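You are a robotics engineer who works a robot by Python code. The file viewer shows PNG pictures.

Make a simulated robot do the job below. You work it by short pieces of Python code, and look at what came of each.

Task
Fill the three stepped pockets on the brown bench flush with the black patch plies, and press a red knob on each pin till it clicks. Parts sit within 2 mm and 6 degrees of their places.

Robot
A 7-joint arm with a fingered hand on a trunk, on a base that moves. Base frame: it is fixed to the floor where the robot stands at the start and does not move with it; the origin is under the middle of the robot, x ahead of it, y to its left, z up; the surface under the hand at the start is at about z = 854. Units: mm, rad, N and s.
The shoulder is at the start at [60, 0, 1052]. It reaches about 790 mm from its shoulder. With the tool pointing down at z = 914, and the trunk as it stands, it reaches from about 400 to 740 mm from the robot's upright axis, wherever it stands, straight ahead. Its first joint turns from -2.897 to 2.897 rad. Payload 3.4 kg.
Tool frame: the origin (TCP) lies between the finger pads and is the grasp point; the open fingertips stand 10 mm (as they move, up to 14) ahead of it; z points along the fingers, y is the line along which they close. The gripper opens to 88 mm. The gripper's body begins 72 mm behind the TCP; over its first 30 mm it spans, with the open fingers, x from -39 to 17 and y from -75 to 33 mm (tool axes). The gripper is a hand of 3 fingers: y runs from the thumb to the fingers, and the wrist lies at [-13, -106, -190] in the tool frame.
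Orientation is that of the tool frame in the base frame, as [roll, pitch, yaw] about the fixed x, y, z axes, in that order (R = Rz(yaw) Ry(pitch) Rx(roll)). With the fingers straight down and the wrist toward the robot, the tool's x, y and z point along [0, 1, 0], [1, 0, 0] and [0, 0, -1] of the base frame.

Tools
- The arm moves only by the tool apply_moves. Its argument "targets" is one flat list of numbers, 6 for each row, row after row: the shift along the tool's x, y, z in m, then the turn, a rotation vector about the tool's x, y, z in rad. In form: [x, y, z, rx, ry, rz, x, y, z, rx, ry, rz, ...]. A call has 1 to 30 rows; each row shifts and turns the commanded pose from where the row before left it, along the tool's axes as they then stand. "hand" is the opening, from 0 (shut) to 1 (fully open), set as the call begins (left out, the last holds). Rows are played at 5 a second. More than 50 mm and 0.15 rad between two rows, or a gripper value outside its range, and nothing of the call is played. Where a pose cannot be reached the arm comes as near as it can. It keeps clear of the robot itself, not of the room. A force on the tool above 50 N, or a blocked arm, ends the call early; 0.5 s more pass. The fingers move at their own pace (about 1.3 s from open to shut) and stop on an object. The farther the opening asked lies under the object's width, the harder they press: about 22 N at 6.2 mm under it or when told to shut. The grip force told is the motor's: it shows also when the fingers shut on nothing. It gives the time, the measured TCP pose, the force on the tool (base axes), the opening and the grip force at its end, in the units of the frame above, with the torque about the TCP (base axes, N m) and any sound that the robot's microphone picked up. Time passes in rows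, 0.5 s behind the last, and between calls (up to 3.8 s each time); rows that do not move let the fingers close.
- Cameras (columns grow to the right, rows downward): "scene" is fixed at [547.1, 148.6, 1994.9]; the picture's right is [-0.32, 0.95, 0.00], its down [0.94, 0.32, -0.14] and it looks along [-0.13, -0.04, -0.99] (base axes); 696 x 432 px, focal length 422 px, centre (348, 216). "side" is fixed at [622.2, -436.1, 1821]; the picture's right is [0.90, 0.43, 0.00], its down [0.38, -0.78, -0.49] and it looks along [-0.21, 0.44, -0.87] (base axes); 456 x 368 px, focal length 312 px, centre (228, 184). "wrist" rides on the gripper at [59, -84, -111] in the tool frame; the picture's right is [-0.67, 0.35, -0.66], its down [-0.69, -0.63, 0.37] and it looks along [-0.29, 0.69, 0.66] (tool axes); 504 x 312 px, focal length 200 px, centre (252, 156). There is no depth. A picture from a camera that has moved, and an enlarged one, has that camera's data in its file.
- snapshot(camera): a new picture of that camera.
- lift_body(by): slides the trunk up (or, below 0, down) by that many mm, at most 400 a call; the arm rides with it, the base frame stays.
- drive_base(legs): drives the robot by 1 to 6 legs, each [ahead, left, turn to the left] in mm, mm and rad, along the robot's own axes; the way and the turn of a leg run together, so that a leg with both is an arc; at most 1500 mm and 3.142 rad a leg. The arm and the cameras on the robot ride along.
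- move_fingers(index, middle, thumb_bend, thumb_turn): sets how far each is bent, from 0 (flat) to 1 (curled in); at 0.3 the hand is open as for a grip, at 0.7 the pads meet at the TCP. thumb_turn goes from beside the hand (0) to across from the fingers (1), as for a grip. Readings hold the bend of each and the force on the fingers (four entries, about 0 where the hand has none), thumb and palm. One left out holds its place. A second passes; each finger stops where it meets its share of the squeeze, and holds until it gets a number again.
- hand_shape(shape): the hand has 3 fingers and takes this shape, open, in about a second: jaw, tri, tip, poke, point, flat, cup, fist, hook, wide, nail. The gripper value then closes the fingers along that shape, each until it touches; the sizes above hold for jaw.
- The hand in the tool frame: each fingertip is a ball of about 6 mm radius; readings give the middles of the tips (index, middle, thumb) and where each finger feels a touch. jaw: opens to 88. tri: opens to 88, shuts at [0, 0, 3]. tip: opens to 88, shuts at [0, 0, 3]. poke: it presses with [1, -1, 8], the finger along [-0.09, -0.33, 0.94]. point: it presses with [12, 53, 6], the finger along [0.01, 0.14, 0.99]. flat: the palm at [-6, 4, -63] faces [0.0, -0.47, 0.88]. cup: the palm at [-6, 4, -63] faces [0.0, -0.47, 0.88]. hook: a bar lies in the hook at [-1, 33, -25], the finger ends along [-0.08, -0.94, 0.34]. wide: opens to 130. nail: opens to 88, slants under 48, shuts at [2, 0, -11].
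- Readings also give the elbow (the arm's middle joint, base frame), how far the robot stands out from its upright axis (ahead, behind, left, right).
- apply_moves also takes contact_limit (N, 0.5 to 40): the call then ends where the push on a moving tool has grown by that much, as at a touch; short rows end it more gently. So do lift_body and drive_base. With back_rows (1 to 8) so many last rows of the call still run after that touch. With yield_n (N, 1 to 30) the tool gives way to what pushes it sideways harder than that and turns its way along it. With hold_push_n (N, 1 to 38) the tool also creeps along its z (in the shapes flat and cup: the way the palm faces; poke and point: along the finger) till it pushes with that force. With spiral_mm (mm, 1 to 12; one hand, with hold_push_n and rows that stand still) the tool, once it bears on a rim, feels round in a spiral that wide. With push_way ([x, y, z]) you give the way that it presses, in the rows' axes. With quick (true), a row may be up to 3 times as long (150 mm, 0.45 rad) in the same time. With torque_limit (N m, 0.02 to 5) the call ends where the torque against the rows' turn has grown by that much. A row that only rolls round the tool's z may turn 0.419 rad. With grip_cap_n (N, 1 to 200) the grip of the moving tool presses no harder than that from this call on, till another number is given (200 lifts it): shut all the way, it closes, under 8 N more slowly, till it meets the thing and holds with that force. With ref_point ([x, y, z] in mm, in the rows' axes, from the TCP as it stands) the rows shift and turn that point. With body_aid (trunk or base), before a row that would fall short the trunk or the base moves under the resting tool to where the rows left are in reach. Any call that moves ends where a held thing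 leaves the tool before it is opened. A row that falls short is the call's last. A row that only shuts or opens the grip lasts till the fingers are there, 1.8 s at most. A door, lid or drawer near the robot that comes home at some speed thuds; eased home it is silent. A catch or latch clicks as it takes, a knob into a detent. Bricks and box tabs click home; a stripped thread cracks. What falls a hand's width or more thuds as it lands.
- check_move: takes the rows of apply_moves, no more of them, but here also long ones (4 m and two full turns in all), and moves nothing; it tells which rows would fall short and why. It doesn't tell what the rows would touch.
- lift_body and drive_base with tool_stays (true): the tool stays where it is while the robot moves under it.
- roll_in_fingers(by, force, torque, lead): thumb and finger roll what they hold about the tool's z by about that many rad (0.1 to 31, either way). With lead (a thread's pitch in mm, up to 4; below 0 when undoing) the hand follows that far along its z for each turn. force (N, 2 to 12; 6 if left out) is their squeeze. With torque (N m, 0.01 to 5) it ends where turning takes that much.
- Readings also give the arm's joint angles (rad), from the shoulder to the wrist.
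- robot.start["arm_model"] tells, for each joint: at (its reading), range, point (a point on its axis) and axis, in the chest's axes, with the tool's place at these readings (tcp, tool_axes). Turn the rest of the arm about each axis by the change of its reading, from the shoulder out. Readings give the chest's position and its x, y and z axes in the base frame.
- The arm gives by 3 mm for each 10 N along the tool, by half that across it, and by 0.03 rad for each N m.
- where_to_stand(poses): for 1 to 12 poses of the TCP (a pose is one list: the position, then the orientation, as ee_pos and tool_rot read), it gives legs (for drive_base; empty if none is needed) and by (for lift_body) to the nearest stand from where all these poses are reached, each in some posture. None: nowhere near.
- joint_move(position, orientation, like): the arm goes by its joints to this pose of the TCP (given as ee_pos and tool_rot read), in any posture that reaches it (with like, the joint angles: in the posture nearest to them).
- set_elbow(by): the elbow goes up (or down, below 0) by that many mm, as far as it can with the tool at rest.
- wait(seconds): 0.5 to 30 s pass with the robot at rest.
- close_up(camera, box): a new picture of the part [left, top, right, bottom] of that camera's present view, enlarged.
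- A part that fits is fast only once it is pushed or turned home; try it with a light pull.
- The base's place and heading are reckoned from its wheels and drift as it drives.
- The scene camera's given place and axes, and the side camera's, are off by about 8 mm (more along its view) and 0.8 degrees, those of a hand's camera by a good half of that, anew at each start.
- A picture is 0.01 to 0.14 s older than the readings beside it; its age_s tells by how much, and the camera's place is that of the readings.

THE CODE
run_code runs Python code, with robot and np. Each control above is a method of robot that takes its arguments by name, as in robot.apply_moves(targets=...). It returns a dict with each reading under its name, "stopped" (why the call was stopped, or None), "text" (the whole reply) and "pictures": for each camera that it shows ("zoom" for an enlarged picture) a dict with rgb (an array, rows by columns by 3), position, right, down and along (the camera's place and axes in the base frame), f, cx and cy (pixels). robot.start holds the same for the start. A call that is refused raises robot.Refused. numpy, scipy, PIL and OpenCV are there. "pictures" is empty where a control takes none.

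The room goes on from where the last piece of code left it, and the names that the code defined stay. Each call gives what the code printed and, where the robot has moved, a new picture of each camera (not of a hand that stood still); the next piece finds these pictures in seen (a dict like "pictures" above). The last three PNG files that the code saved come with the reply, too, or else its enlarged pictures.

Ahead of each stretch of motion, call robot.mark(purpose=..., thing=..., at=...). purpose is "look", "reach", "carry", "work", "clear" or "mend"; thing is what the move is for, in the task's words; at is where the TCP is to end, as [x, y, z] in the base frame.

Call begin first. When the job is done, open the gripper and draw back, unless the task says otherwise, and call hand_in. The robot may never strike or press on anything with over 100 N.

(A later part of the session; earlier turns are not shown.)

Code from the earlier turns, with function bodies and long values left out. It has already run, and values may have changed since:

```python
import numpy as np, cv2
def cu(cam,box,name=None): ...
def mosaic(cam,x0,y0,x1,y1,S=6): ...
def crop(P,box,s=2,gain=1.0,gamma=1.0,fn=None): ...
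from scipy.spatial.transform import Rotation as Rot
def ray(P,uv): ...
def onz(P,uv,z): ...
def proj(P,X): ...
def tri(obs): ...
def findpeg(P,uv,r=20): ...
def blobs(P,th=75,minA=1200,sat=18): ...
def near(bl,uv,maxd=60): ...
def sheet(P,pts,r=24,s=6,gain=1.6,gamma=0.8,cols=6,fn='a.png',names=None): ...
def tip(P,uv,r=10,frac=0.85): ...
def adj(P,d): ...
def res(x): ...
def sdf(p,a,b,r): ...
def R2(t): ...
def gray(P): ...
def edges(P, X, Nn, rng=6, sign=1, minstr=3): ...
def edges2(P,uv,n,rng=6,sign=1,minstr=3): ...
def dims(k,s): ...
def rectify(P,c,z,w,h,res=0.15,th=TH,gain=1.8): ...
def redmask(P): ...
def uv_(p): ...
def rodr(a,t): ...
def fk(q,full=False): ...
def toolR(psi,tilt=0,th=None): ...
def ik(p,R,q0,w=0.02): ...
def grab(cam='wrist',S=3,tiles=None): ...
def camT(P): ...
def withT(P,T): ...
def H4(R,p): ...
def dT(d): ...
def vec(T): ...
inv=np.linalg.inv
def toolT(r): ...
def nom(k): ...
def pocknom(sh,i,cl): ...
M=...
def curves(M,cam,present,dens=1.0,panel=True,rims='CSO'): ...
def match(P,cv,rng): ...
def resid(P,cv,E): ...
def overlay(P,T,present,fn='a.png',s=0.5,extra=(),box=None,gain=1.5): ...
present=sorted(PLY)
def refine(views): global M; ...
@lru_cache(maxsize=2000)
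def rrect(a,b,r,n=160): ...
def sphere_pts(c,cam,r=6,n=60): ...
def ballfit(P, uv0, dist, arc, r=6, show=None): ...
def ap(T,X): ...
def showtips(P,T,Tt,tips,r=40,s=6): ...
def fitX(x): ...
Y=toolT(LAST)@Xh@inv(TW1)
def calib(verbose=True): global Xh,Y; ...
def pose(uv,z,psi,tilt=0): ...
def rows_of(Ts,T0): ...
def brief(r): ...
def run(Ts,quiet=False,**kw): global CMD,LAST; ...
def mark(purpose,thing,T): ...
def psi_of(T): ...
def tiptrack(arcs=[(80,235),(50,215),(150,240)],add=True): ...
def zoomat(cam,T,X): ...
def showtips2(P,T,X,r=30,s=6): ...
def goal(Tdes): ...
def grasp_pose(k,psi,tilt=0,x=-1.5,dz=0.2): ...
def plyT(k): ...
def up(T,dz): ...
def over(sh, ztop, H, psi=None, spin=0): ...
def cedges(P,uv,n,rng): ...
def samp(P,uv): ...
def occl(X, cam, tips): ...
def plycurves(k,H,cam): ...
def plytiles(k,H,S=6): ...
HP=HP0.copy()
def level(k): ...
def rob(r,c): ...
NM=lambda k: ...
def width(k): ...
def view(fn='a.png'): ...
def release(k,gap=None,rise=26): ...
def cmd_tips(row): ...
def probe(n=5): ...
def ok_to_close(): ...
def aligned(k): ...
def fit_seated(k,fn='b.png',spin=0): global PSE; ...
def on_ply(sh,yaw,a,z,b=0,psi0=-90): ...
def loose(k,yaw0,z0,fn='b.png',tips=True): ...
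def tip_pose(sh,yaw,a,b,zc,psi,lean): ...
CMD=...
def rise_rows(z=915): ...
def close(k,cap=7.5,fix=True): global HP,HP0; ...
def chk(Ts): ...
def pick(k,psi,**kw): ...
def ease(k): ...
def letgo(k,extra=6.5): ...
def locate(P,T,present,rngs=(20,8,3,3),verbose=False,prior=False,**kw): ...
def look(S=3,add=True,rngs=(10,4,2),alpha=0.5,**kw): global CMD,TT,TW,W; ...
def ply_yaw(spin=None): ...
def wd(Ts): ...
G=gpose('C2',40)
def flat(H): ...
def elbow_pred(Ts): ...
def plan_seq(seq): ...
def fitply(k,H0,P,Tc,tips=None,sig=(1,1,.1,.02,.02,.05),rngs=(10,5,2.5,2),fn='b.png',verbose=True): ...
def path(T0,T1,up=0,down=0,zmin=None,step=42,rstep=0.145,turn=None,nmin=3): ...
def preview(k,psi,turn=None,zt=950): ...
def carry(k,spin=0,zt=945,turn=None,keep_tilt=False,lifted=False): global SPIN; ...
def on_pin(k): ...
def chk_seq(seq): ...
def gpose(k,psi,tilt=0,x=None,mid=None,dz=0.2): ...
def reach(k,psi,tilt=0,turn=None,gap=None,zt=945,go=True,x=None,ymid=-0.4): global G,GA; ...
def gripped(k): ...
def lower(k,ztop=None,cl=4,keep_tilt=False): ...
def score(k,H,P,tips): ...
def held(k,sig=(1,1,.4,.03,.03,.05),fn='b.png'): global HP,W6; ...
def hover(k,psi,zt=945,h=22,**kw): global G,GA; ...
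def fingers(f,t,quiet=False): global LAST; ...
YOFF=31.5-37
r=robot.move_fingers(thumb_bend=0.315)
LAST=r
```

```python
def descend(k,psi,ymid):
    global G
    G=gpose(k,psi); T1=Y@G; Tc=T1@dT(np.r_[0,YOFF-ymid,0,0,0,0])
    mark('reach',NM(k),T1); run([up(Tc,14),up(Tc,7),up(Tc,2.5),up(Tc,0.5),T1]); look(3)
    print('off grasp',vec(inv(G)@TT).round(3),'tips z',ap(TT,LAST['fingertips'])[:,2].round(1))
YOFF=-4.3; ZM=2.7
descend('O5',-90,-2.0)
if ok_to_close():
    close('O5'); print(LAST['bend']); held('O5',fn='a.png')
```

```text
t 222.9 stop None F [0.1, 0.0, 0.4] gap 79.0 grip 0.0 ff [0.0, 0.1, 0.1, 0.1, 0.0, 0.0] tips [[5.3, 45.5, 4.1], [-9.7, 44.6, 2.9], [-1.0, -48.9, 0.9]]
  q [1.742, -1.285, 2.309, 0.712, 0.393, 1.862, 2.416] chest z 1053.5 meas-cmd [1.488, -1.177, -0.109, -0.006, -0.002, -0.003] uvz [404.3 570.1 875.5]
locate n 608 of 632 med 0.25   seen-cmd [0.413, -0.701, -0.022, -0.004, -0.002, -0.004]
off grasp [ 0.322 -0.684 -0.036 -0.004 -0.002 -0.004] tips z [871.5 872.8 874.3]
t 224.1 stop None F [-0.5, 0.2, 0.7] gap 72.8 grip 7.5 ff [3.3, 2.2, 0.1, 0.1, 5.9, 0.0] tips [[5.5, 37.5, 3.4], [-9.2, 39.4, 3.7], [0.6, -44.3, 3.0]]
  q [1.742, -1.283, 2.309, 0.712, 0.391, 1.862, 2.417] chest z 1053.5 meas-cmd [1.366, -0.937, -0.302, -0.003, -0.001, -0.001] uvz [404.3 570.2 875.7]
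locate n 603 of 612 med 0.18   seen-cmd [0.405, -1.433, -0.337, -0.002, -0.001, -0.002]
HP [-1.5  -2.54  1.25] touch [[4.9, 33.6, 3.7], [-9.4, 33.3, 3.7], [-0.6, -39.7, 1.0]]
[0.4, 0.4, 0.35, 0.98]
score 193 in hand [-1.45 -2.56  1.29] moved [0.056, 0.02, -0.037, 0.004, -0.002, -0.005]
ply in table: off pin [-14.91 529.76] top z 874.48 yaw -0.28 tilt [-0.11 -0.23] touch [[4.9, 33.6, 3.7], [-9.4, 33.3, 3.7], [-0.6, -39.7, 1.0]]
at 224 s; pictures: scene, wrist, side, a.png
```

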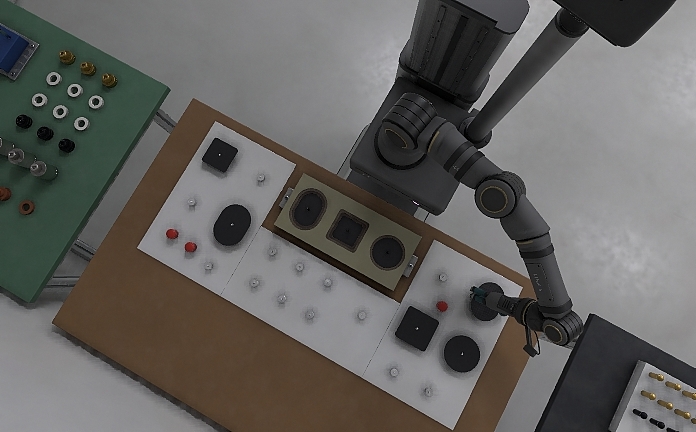

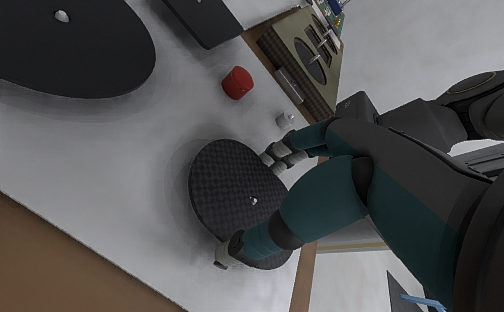

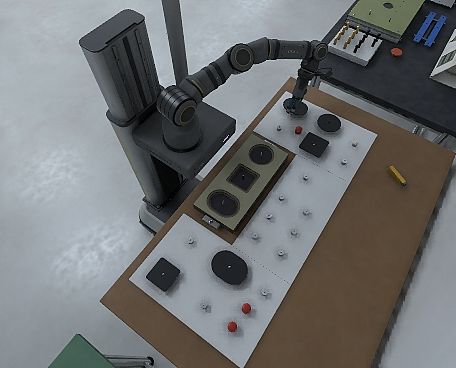

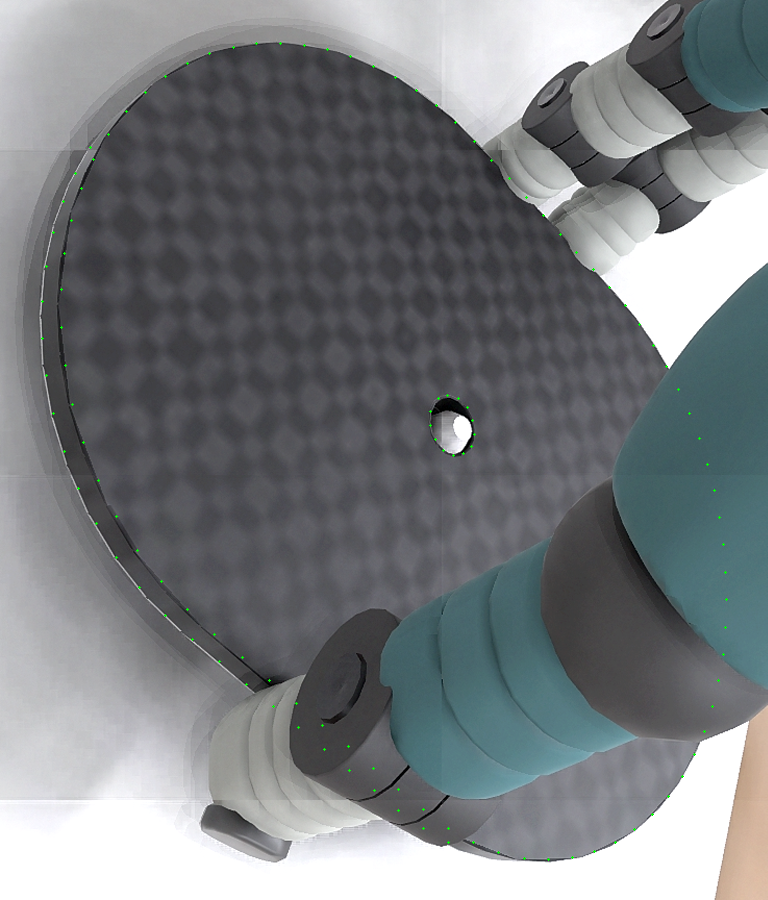

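```python
def lift(k,maxtilt=5):
    if k in present: present.remove(k)
    mark('carry',NM(k),Y@over(k[0],911.5,flat(HP)))
    run([up(CMD,5),up(CMD,14)]); look(3,add=False,alpha=0.3); held(k,sig=(1.5,1.5,.6,.04,.04,.05),fn='a.png')
    return np.degrees(np.linalg.norm((TT@HP)[:2,2]))<maxtilt and gripped(k)
if lift('O5'): carry('O5',lifted=True,zt=950)
```

```text
t 225.1 stop None F [0.4, -0.5, 0.9] gap 72.1 grip 7.4 ff [3.6, 2.6, 0.0, 0.0, 6.2, 0.0] tips [[5.5, 37.5, 3.4], [-9.1, 38.2, 4.2], [0.1, -45.1, 2.8]]
  q [1.74, -1.264, 2.299, 0.709, 0.387, 1.887, 2.407] chest z 1053.4 meas-cmd [0.044, 0.279, 1.804, -0.004, -0.002, -0.003] uvz [403.  569.  887.6]
locate n 671 of 682 med 0.21   seen-cmd [-0.29, -0.336, 0.735, -0.003, -0.001, -0.002]
score 229 in hand [-1.52 -3.11  1.83] moved [-0.083, 0.545, -0.551, -0.017, -0.017, 0.003]
ply in table: off pin [-15.7 529.2] top z 886.86 yaw -0.11 tilt [-1.08  0.8 ] touch [[5.1, 34.3, 4.2], [-9.5, 33.8, 3.5], [-0.3, -39.6, 1.8]]
16 rows: every row is in reach
t 228.8 stop None F [-0.6, -0.4, -0.9] gap 72.5 grip 7.9 ff [3.2, 2.5, 0.0, 0.0, 5.4, 0.0] tips [[5.5, 37.5, 3.4], [-9.1, 38.2, 4.2], [-0.6, -44.6, 3.0]]
  q [1.796, -0.187, 1.665, 2.412, -0.702, 0.747, 1.962] chest z 1050.9 meas-cmd [-1.352, 0.704, 1.781, -0.004, -0.002, 0.003] uvz [417.   39.7 911.6]
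locate n 223 of 230 med 0.12   seen-cmd [-0.883, -0.14, 2.376, -0.003, -0.002, 0.002]
score 171 in hand [-1.18 -3.43  2.39] moved [0.323, 0.324, -0.562, -0.017, -0.004, 0.02]
ply in table: off pin [-0.54  0.46] top z 908.53 yaw 1.03 tilt [-1.28  1.65] touch [[4.9, 33.5, 4.1], [-9.4, 33.9, 3.9], [-0.6, -40.1, 4.3]]
at 229 s; pictures: scene, wrist, side, a.png, b.png
```

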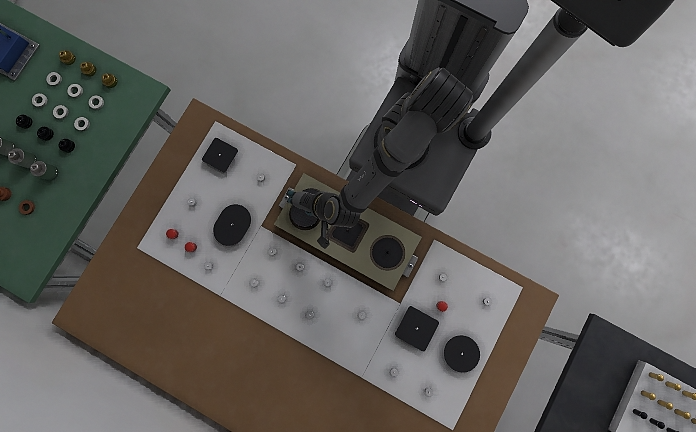

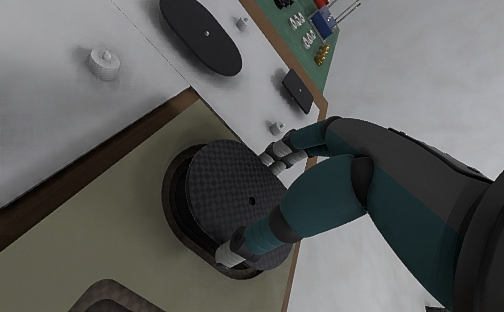

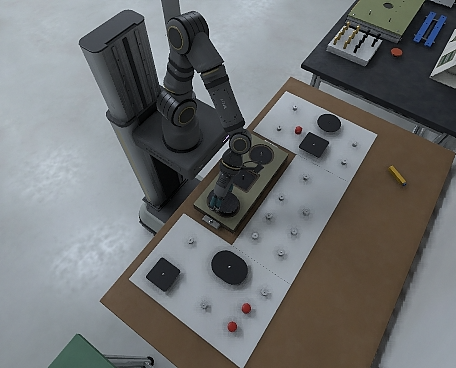

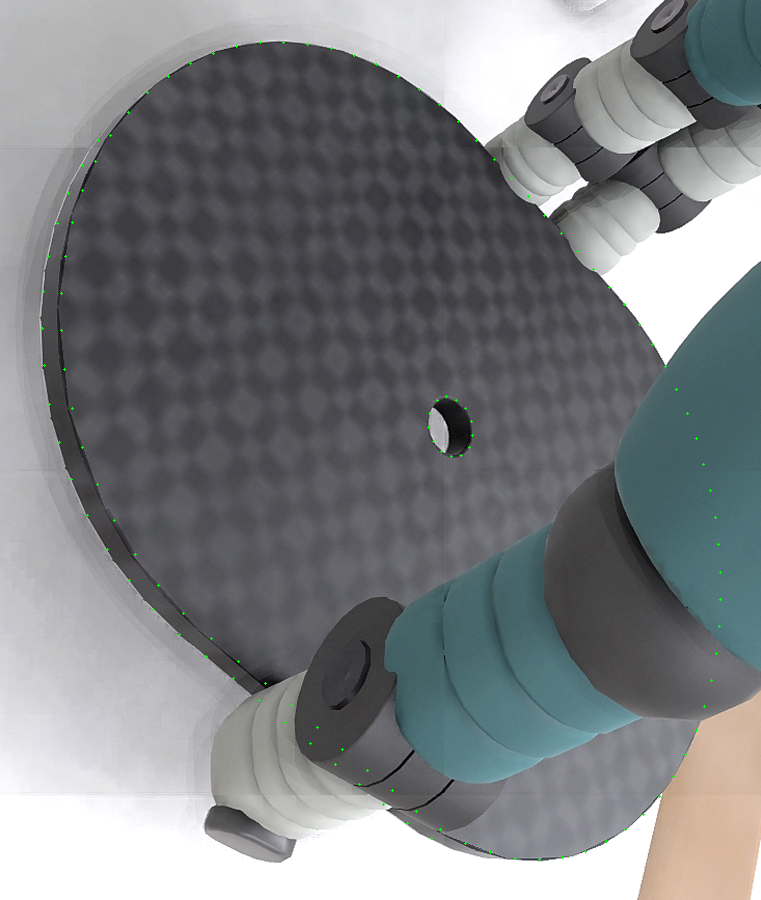

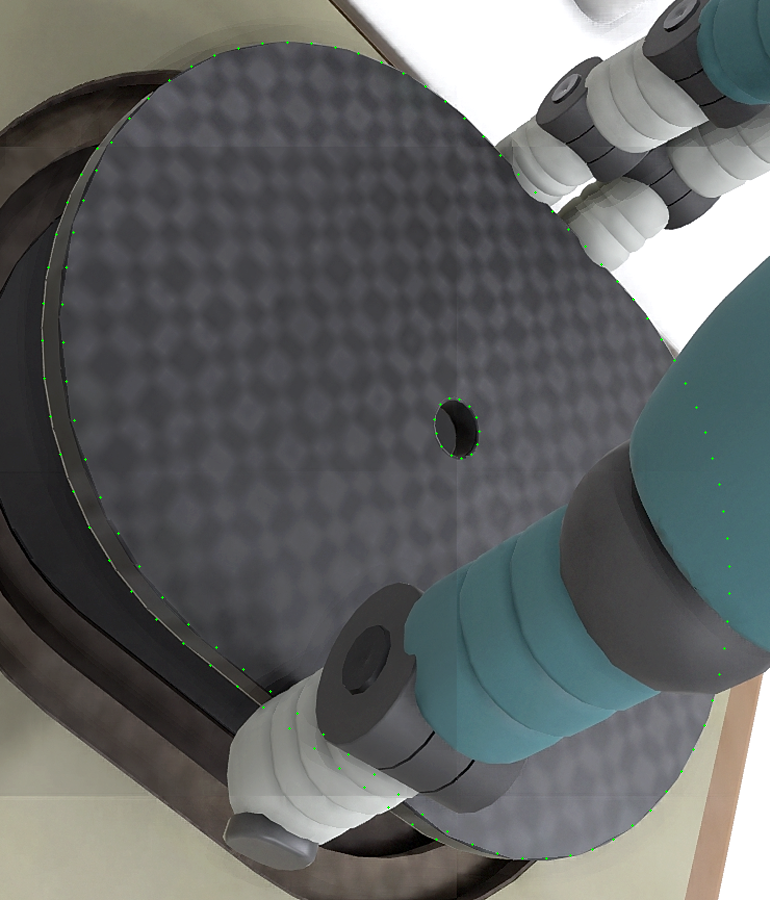

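```python
lower('O5'); print(LAST['bend'])
```

```text
t 230.0 stop None F [0.5, 0.5, 0.0] gap 72.4 grip 7.5 ff [3.3, 2.5, 0.0, 0.0, 5.5, 0.1] tips [[5.5, 37.5, 3.4], [-10.0, 38.0, 3.9], [0.0, -45.1, 2.7]]
  q [1.958, -0.278, 1.815, 2.409, -0.614, 0.677, 1.932] chest z 1050.8 meas-cmd [-0.429, -0.928, -1.56, 0.002, -0.004, -0.001] uvz [417.5  41.  897.5]
locate n 221 of 229 med 0.14   seen-cmd [-0.006, 0.064, -0.973, 0.001, -0.004, -0.001]
score 211 in hand [-0.93 -3.6   2.35] moved [0.258, 0.165, 0.041, -0.001, -0.001, -0.015]
ply in table: off pin [0.25 0.09] top z 894.59 yaw -0.77 tilt [-1.21  1.51] touch [[5.6, 34.5, 4.1], [-8.5, 33.1, 4.5], [0.0, -40.7, 3.7]]
tips z above ply level [13.1 12.6 13.9]
[0.41, 0.41, 0.24, 0.98]
at 230 s; pictures: scene, wrist, side, b.png
```

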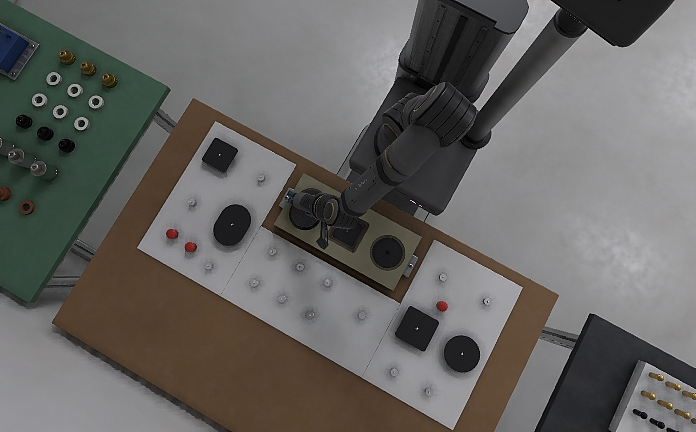

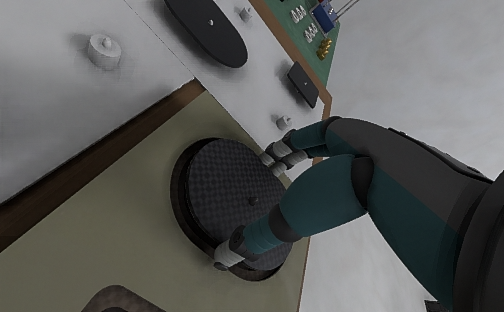

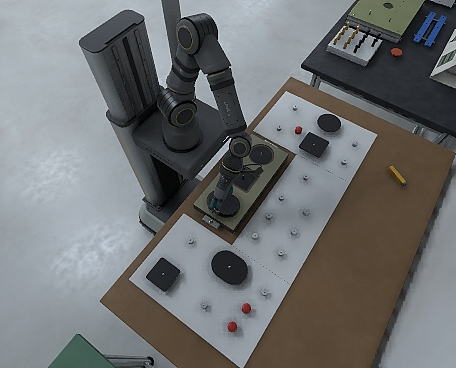

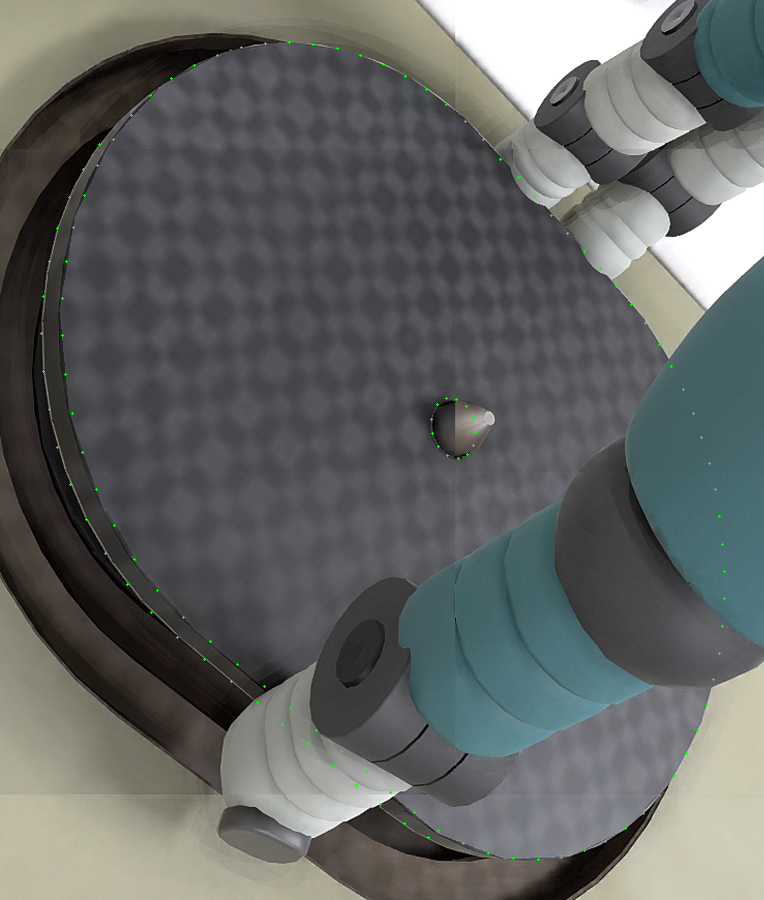

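```python
def trim(k,dz=0,cap=None,gain=1.0,rows=3):
    a=-np.radians(ply_yaw())*gain; c=ap(Y,np.r_[M['c']['P'+k[0]],0])[0]
    A=H4(Rot.from_rotvec([0,0,a]).as_matrix(),[0,0,0]); A[:3,3]=c-A[:3,:3]@c
    T1=up(A@CMD,dz); mark('carry',NM(k),T1)
    run([T1]*rows,**({} if cap is None else dict(grip_cap_n=cap)))
    look(3,alpha=0,add=False); held(k,sig=(1,1,.6,.03,.03,.05)); print(LAST['bend'],'tips above level',(ap(TT,LAST['fingertips'])[:,2]-level(k)).round(1))
trim('O5',-1.8,cap=3)
```

```text
t 231.2 stop None F [-0.8, -0.2, -0.8] gap 73.0 grip 3.1 ff [1.5, 1.3, 0.0, 0.0, 2.4, 0.0] tips [[5.5, 37.5, 3.4], [-9.1, 38.5, 4.6], [0.0, -45.1, 2.7]]
  q [1.95, -0.276, 1.806, 2.423, -0.627, 0.653, 1.937] chest z 1050.8 meas-cmd [0.605, -0.568, -0.361, 0.006, 0.005, -0.004] uvz [418.6  40.6 894.5]
locate n 213 of 223 med 0.14   seen-cmd [0.057, -0.346, -0.506, 0.004, 0.005, -0.003]
score 217 in hand [-0.96 -3.44  1.92] moved [-0.021, -0.171, 0.42, 0.017, 0.034, 0.0]
ply in table: off pin [0.29 0.36] top z 892.75 yaw 0.09 tilt [0.22 0.34] touch [[4.5, 34.0, 3.4], [-9.7, 34.2, 4.1], [-0.2, -39.5, 3.8]]
[0.4, 0.41, 0.33, 0.98] tips above level [10.7  9.5 11.7]
at 231 s; pictures: scene, wrist, side, b.png
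```

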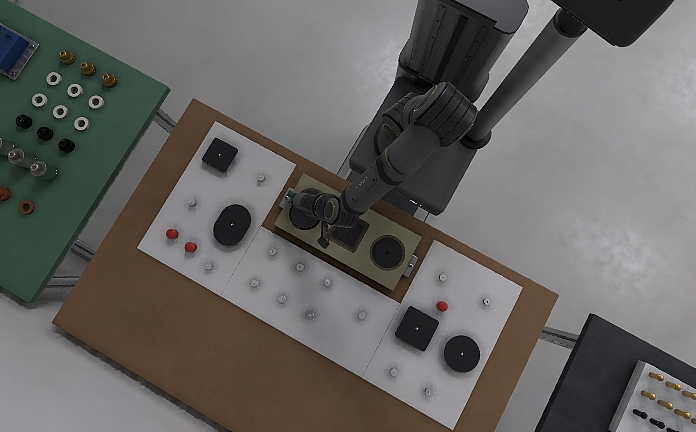

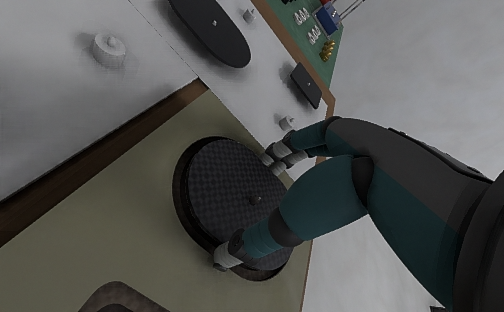

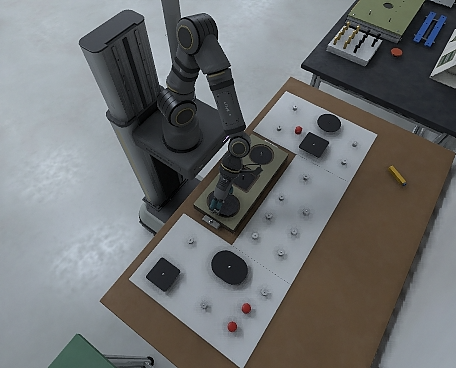

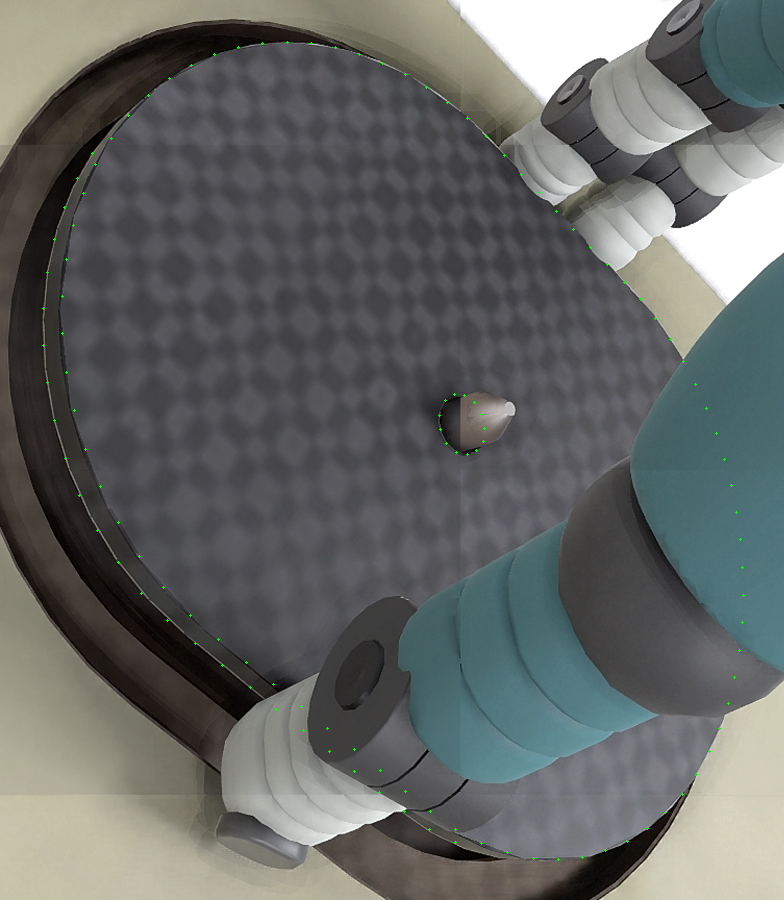

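```python
letgo('O5',14); y=loose('O5',0,level('O5'),fn=None); print(LAST['bend'])
```

```text
t 236.4 stop None F [-0.1, 0.4, 0.0] gap 81.2 grip 0.1 ff [0.0, 0.0, 0.1, 0.0, 0.0, 0.0] tips [[5.0, 49.2, 2.0], [-8.8, 50.3, 3.1], [-0.6, -50.7, 1.5]]
  q [1.948, -0.276, 1.806, 2.421, -0.625, 0.654, 1.937] chest z 1050.8 meas-cmd [-0.071, -0.359, -0.461, 0.006, 0.005, -0.004] uvz [417.9  40.4 894.6]
locate n 246 of 246 med 0.12   seen-cmd [0.286, -0.968, -0.719, 0.004, 0.004, -0.003]
ply n [172, 2, 27] inl 197 shift [0.442, 0.64, 0.979, -0.005, -0.002, -0.0] edge 0.8 t 4.06
loose ply [0.44 0.64 0.98] yaw -0.01 tilt [-0.1   0.28]
[0.31, 0.3, 0.35, 0.97]
at 241 s; pictures: scene, wrist, side, c.png
```

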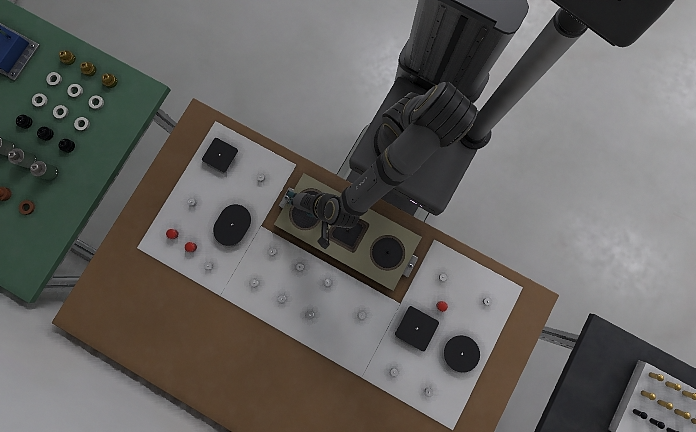

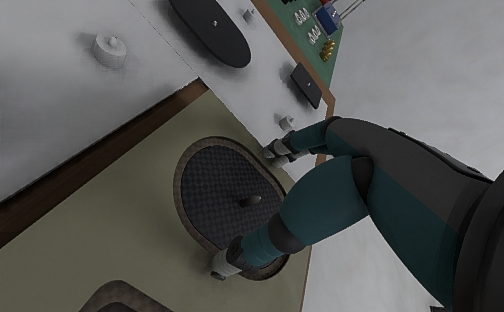

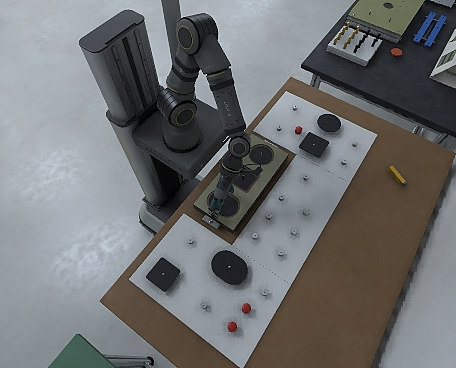

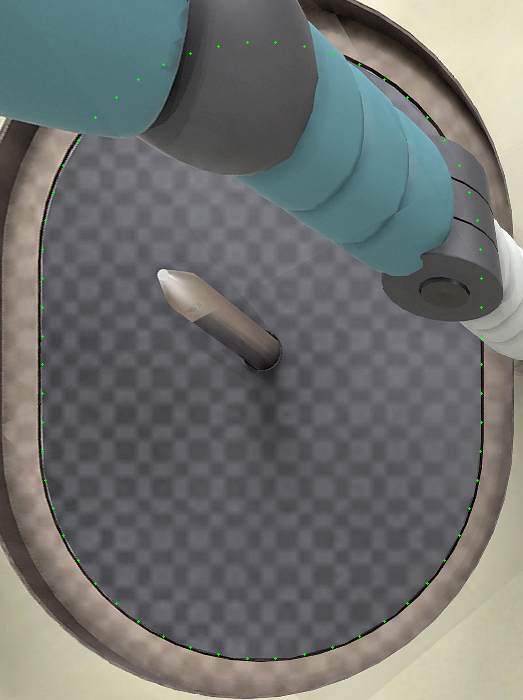

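```python
Ts=rise_rows(918); mark('clear',NM('O5'),Ts[-1]); run(Ts,hand=58/88,grip_cap_n=7.5)
YOFF=-3.5; ZM=2.7
if hover('S5',-90,hand=77/88):
    r=robot.move_fingers(thumb_bend=0.315); LAST=r; brief(r); print(r['bend'])
    look(3); view()
```

```text
t 242.1 stop None F [0.0, -0.4, 0.5] gap 59.7 grip 0.1 ff [0.1, 0.0, 0.0, 0.0, 0.1, 0.0] tips [[4.9, 35.8, 5.1], [-8.9, 35.0, 3.0], [0.0, -35.0, 3.0]]
  q [1.672, -0.159, 1.541, 2.403, -0.71, 0.782, 1.955] chest z 1050.8 meas-cmd [0.14, -0.117, -0.42, 0.0, -0.001, -0.002] uvz [418.2  40.5 918.4]
10 rows: every row is in reach
t 244.7 stop None F [-0.2, -1.3, -1.2] gap 78.9 grip 0.1 ff [0.1, 0.1, 0.0, 0.1, 0.0, 0.1] tips [[4.4, 44.2, 4.1], [-10.6, 45.1, 2.5], [0.4, -45.1, 3.5]]
  q [1.566, 0.663, 0.833, 1.803, -1.426, 0.801, 1.632] chest z 1051.9 meas-cmd [0.755, -0.289, -0.28, 0.004, 0.0, -0.003] uvz [ 403.4 -250.3  897.7]
t 245.6 stop None F [-0.2, 0.5, 0.0] gap 78.4 grip 0.0 ff [0.0, 0.1, 0.0, 0.1, 0.0, 0.0] tips [[4.4, 44.2, 4.1], [-10.6, 45.1, 2.5], [-0.4, -49.1, 2.0]]
  q [1.566, 0.663, 0.833, 1.805, -1.428, 0.799, 1.634] chest z 1051.9 meas-cmd [0.936, -0.42, -0.28, 0.004, -0.001, -0.004] uvz [ 403.6 -250.2  897.7]
[0.35, 0.35, 0.33, 0.98]
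locate n 43 of 45 med 0.13   seen-cmd [1.065, 0.392, 0.127, 0.004, -0.001, -0.004]
at 246 s; pictures: scene, wrist, side, a.png
```

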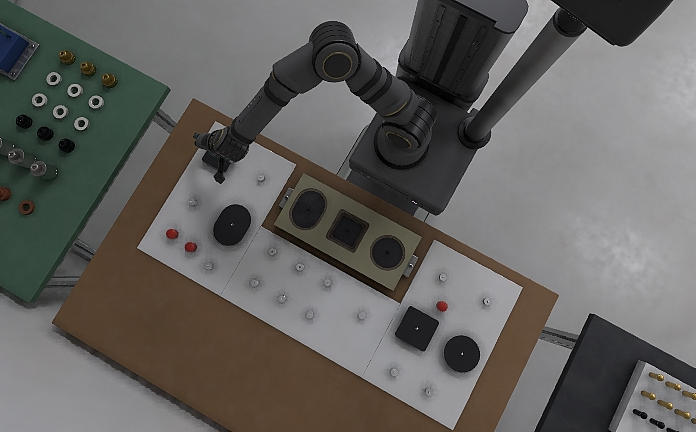

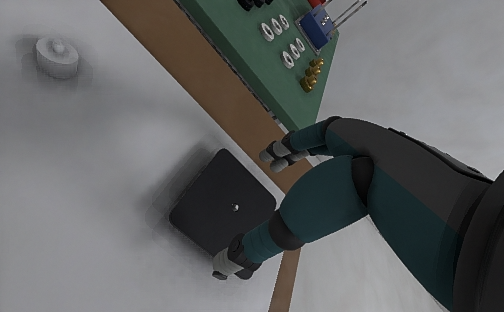

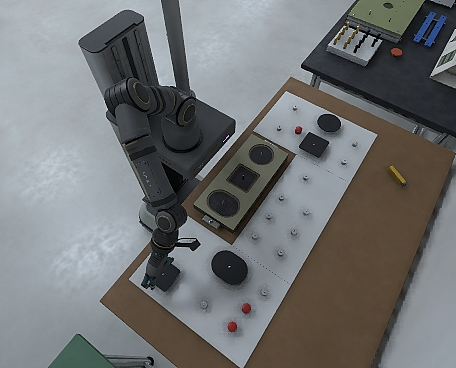

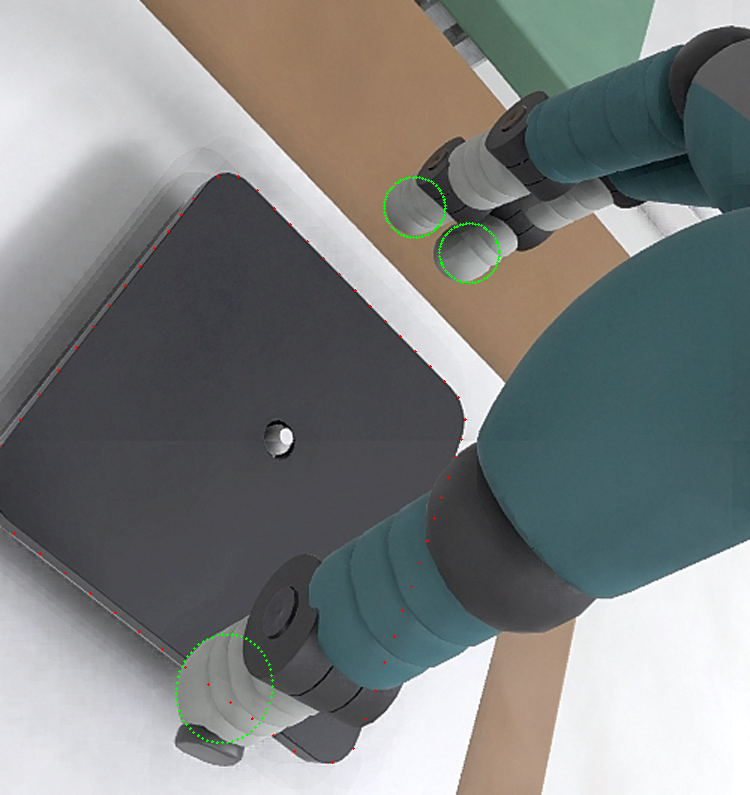

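```python
import inspect
descend('S5',-90,-1.5)
if ok_to_close():
    close('S5',cap=6); held('S5',sig=(1,1,.4,.02,.02,.05),fn='a.png'); print(LAST['finger forces'],LAST['bend'],LAST['fingertips'], gripped('S5'))
```

```text
t 247.2 stop None F [-1.1, 0.2, -0.4] gap 78.5 grip 0.0 ff [0.0, 0.1, 0.0, 0.1, 0.1, 0.0] tips [[4.4, 44.2, 4.1], [-10.6, 45.1, 2.5], [-0.4, -49.1, 2.0]]
  q [1.531, 0.702, 0.784, 1.812, -1.491, 0.777, 1.7] chest z 1051.9 meas-cmd [0.516, 0.577, 0.235, 0.004, -0.001, -0.004] uvz [ 403.2 -251.2  875.2]
locate n 39 of 39 med 0.2   seen-cmd [0.56, 0.224, -0.073, 0.005, -0.002, -0.005]
off grasp [ 0.56   0.218 -0.08   0.005 -0.002 -0.005] tips z [871.2 872.8 873.7]
t 248.5 stop None F [1.2, 3.0, -1.3] gap 73.5 grip 6.3 ff [2.4, 1.5, 0.1, 0.1, 6.9, 0.1] tips [[6.1, 39.7, 4.4], [-8.9, 40.4, 3.4], [0.0, -44.8, 2.6]]
  q [1.531, 0.7, 0.785, 1.813, -1.491, 0.777, 1.7] chest z 1051.9 meas-cmd [0.323, -0.257, -0.228, 0.003, -0.0, -0.002] uvz [ 403.3 -250.4  875.7]
locate n 37 of 40 med 0.23   seen-cmd [0.338, -1.624, -0.433, 0.004, -0.002, -0.004]
HP [-1.6  -1.98  1.4 ] touch [[5.2, 35.7, 3.4], [-9.4, 36.2, 2.9], [0.1, -40.0, 0.7]]
score 186 in hand [-0.93 -2.17  1.11] moved [0.671, 0.187, 0.286, 0.006, 0.006, -0.009]
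ply in table: off pin [ -14.42 -410.42] top z 874.8 yaw -0.5 tilt [ 0.33 -0.37] touch [[5.2, 35.7, 3.4], [-9.4, 36.2, 2.9], [0.1, -40.0, 0.7]]
[2.4, 1.5, 0.1, 0.1, 6.9, 0.1] [0.39, 0.39, 0.36, 0.98] [[6.1, 39.7, 4.4], [-8.9, 40.4, 3.4], [0.0, -44.8, 2.6]] True
at 249 s; pictures: scene, wrist, side, a.png
```

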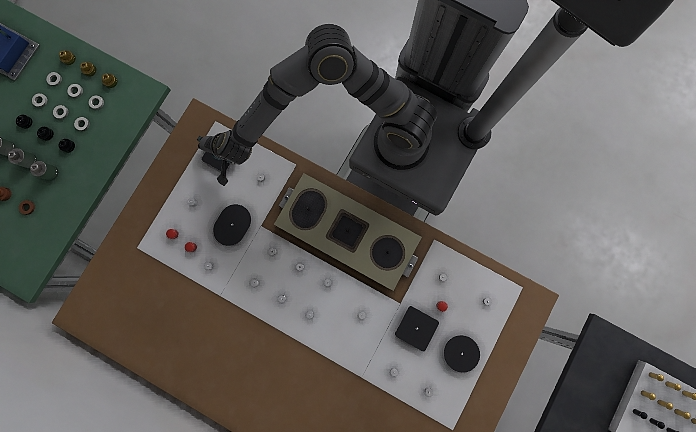

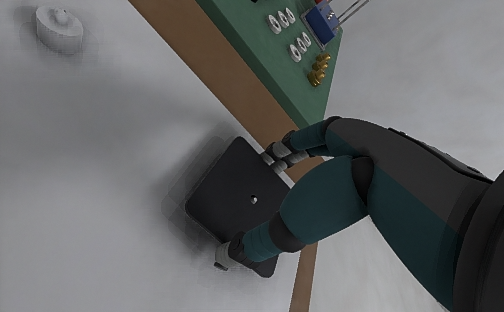

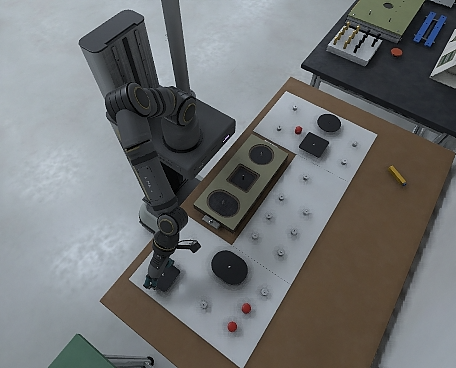

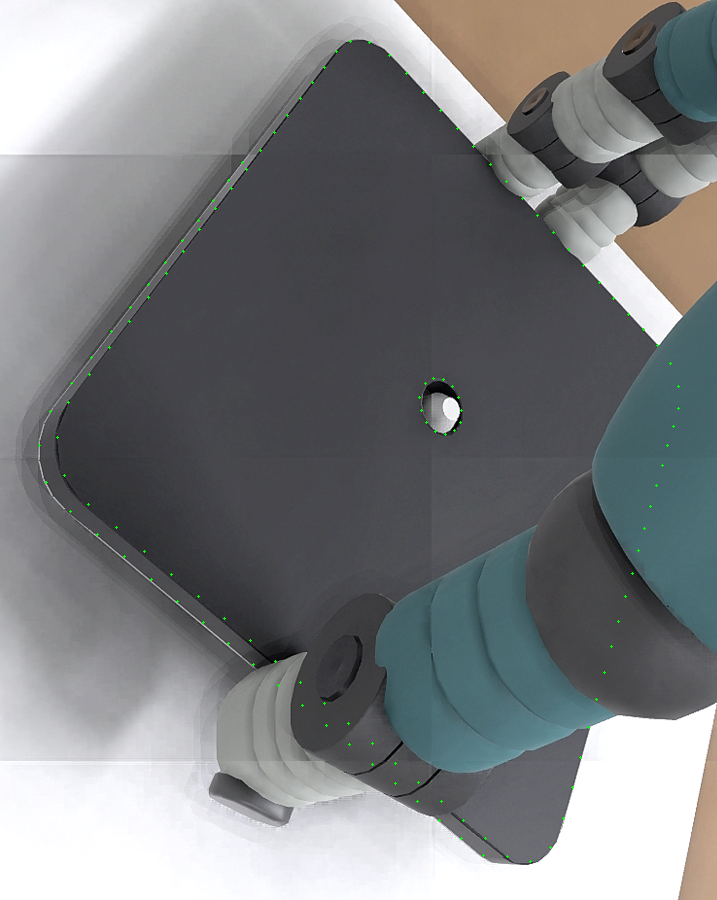

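```python
if lift('S5'):
    carry('S5',lifted=True,zt=950)
```

```text
t 249.4 stop None F [-0.2, 0.3, -0.7] gap 71.9 grip 5.8 ff [3.4, 2.3, 0.0, 0.0, 5.7, 0.1] tips [[6.1, 39.7, 4.4], [-8.9, 40.4, 3.4], [-0.5, -43.2, 1.3]]
  q [1.546, 0.668, 0.803, 1.812, -1.445, 0.784, 1.66] chest z 1051.9 meas-cmd [-0.953, -0.659, 1.475, 0.001, -0.0, -0.002] uvz [ 402. -250.  888.]
numpy/_core/fromnumeric.py:3860: RuntimeWarning: Mean of empty slice.
  return _methods._mean(a, axis=axis, dtype=dtype,
numpy/_core/_methods.py:144: RuntimeWarning: invalid value encountered in scalar divide
  ret = ret.dtype.type(ret / rcount)
locate n 0 of 0 med nan   seen-cmd [-0.953, -0.659, 1.475, 0.001, -0.0, -0.002]
score 186 in hand [-0.39 -1.9   0.47] moved [0.544, -0.261, 0.644, 0.01, 0.016, -0.006]
ply in table: off pin [ -15.18 -411.66] top z 887.53 yaw -0.94 tilt [ 1.13 -0.82] touch [[4.0, 36.0, 2.7], [-9.0, 36.4, 3.0], [0.2, -39.5, 0.3]]
13 rows: every row is in reach
t 252.5 stop None F [-1.0, 0.3, -0.9] gap 71.1 grip 6.6 ff [3.5, 2.4, 0.0, 0.0, 5.9, 0.1] tips [[5.1, 41.3, 3.5], [-9.4, 40.6, 3.1], [-0.5, -43.2, 1.3]]
  q [1.428, -0.391, 1.693, 2.358, -0.302, 0.911, 1.995] chest z 1050.9 meas-cmd [0.628, -1.194, 0.945, 0.001, -0.001, 0.008] uvz [417.8 162.8 911. ]
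locate n 304 of 314 med 0.11   seen-cmd [1.039, -0.688, 1.222, 0.0, -0.002, 0.008]
score 208 in hand [-0.13 -1.59  0.12] moved [0.259, -0.301, 0.353, 0.006, 0.003, 0.004]
ply in table: off pin [1.31 0.4 ] top z 910.62 yaw -0.25 tilt [ 1.37 -0.97] touch [[5.2, 37.1, 2.8], [-8.8, 35.3, 3.9], [-0.4, -39.7, 1.0]]
at 253 s; pictures: scene, wrist, side, a.png, b.png
```

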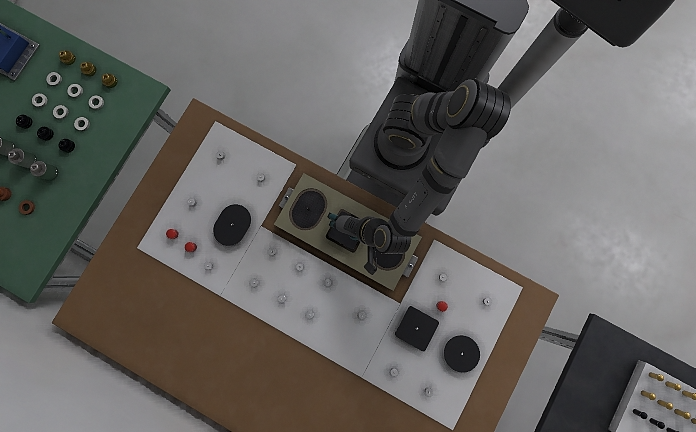

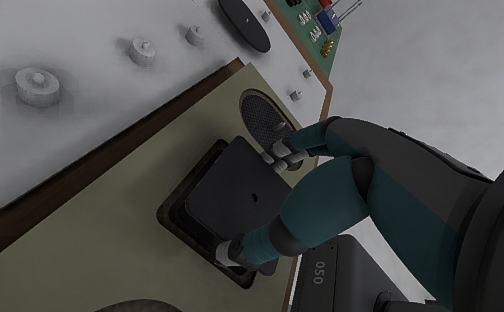

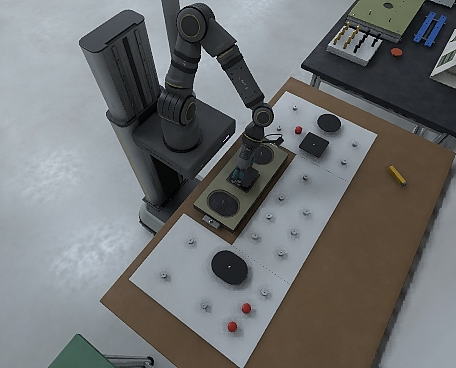

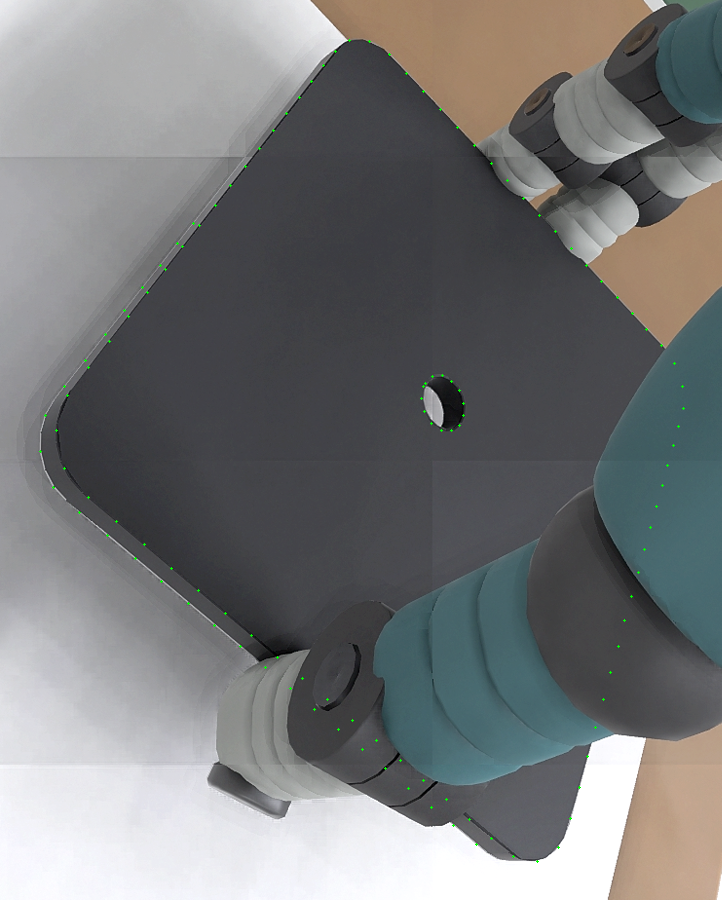

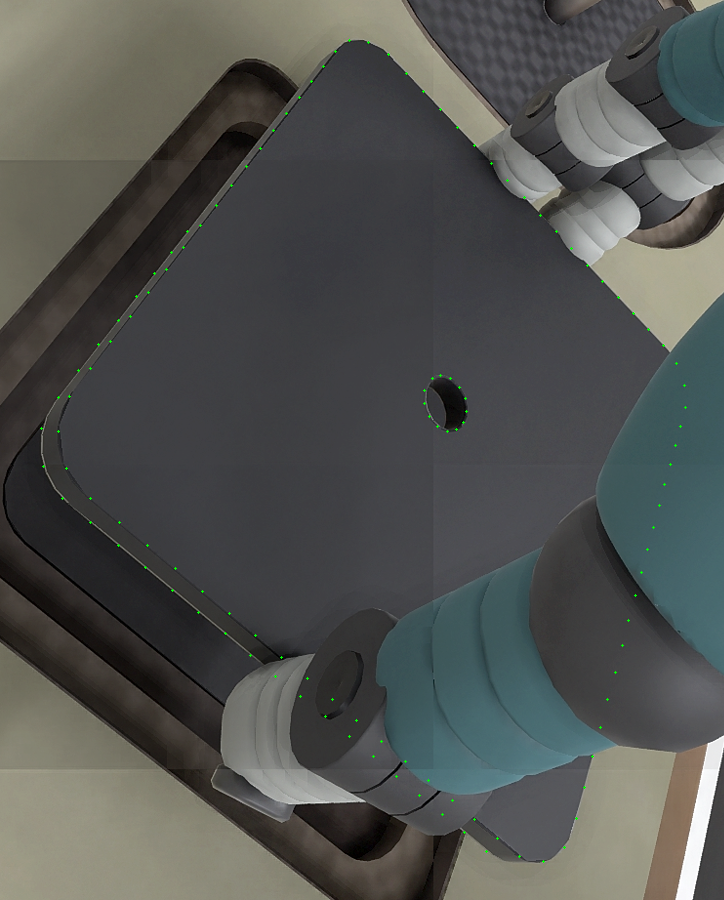

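```python
if aligned('S5'): lower('S5'); print(on_pin('S5'))
```

```text
t 253.8 stop None F [-0.6, -0.4, -1.4] gap 71.0 grip 6.2 ff [3.4, 2.4, 0.1, 0.0, 5.9, 0.0] tips [[5.1, 41.3, 3.5], [-9.4, 40.6, 3.1], [-0.5, -43.2, 1.3]]
  q [1.515, -0.435, 1.784, 2.37, -0.265, 0.855, 1.991] chest z 1050.9 meas-cmd [1.592, 0.338, 0.747, 0.001, -0.003, 0.004] uvz [418.5 161.6 894.4]
locate n 286 of 298 med 0.12   seen-cmd [0.546, 0.07, -0.002, 0.001, -0.003, 0.005]
score 226 in hand [-0.19 -1.92 -0.41] moved [-0.077, 0.342, 0.525, 0.01, 0.003, -0.002]
ply in table: off pin [0.48 0.28] top z 895.59 yaw -0.4 tilt [ 1.56 -1.58] touch [[4.8, 37.3, 2.3], [-8.6, 35.9, 3.0], [-0.3, -40.2, 0.9]]
tips z above ply level [11.2 11.7 13.5]
True
at 254 s; pictures: scene, wrist, side, b.png
```

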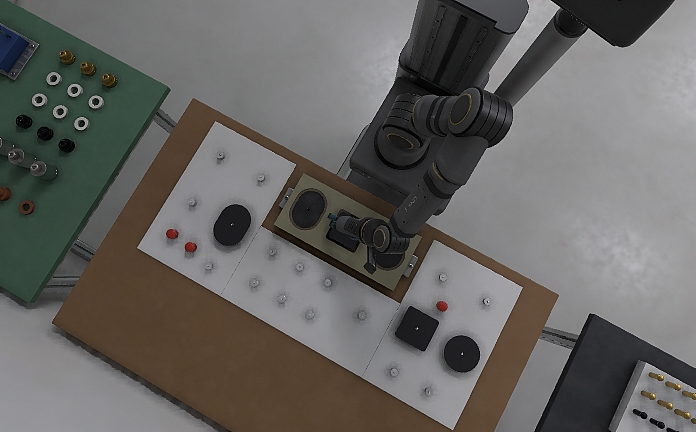

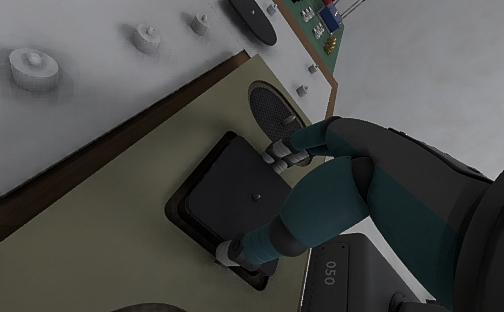

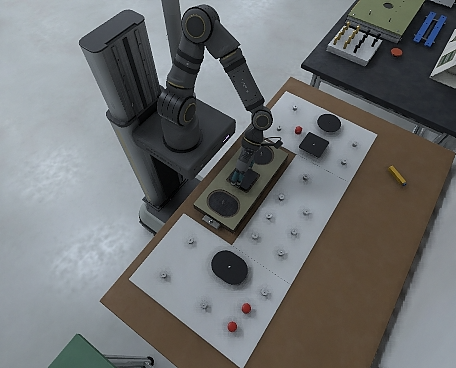

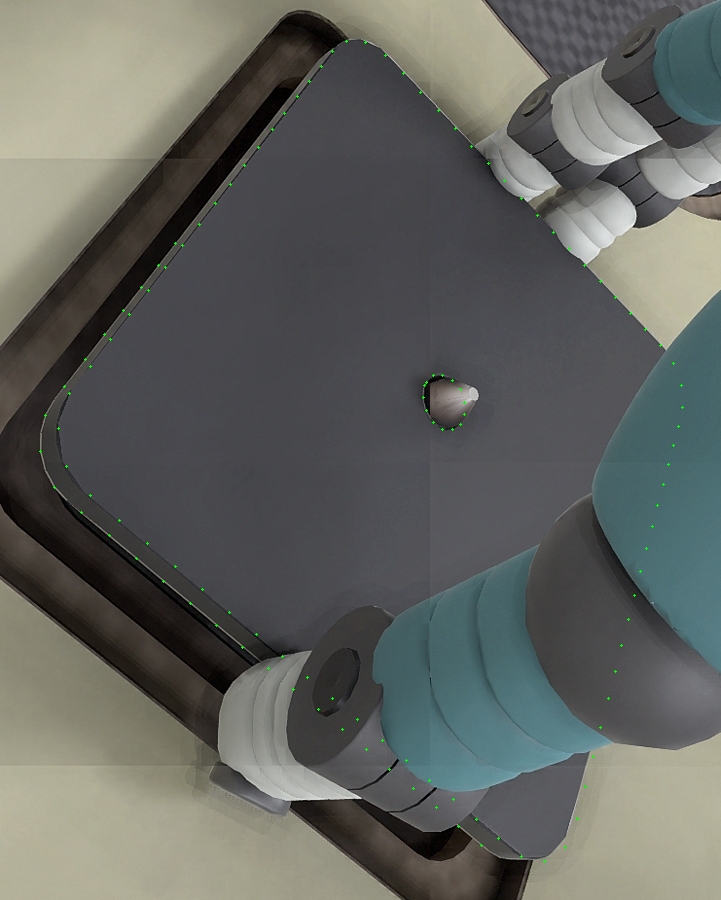

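```python
trim('S5',dz=-0.7,cap=3)
```

```text
t 254.7 stop None F [-0.3, 0.5, 0.2] gap 70.5 grip 2.9 ff [1.4, 2.2, 0.0, 0.0, 3.3, 0.1] tips [[5.8, 40.5, 3.7], [-9.4, 40.6, 3.1], [-0.5, -43.2, 1.3]]
  q [1.51, -0.436, 1.784, 2.375, -0.269, 0.845, 1.991] chest z 1050.9 meas-cmd [0.33, -0.686, 1.449, 0.001, 0.0, -0.0] uvz [417.3 162.6 893. ]
locate n 285 of 299 med 0.11   seen-cmd [0.656, 0.082, 0.291, -0.001, -0.001, 0.001]
score 253 in hand [-0.29 -2.09 -0.69] moved [-0.118, 0.17, 0.273, -0.006, -0.042, 0.01]
ply in table: off pin [0.47 0.44] top z 894.88 yaw 0.77 tilt [-0.94 -1.09] touch [[6.0, 36.1, 1.8], [-9.2, 35.8, 3.0], [0.3, -39.9, 1.6]]
[0.38, 0.38, 0.38, 0.98] tips above level [10.1 10.7 12.4]
at 255 s; pictures: scene, wrist, side, b.png
```

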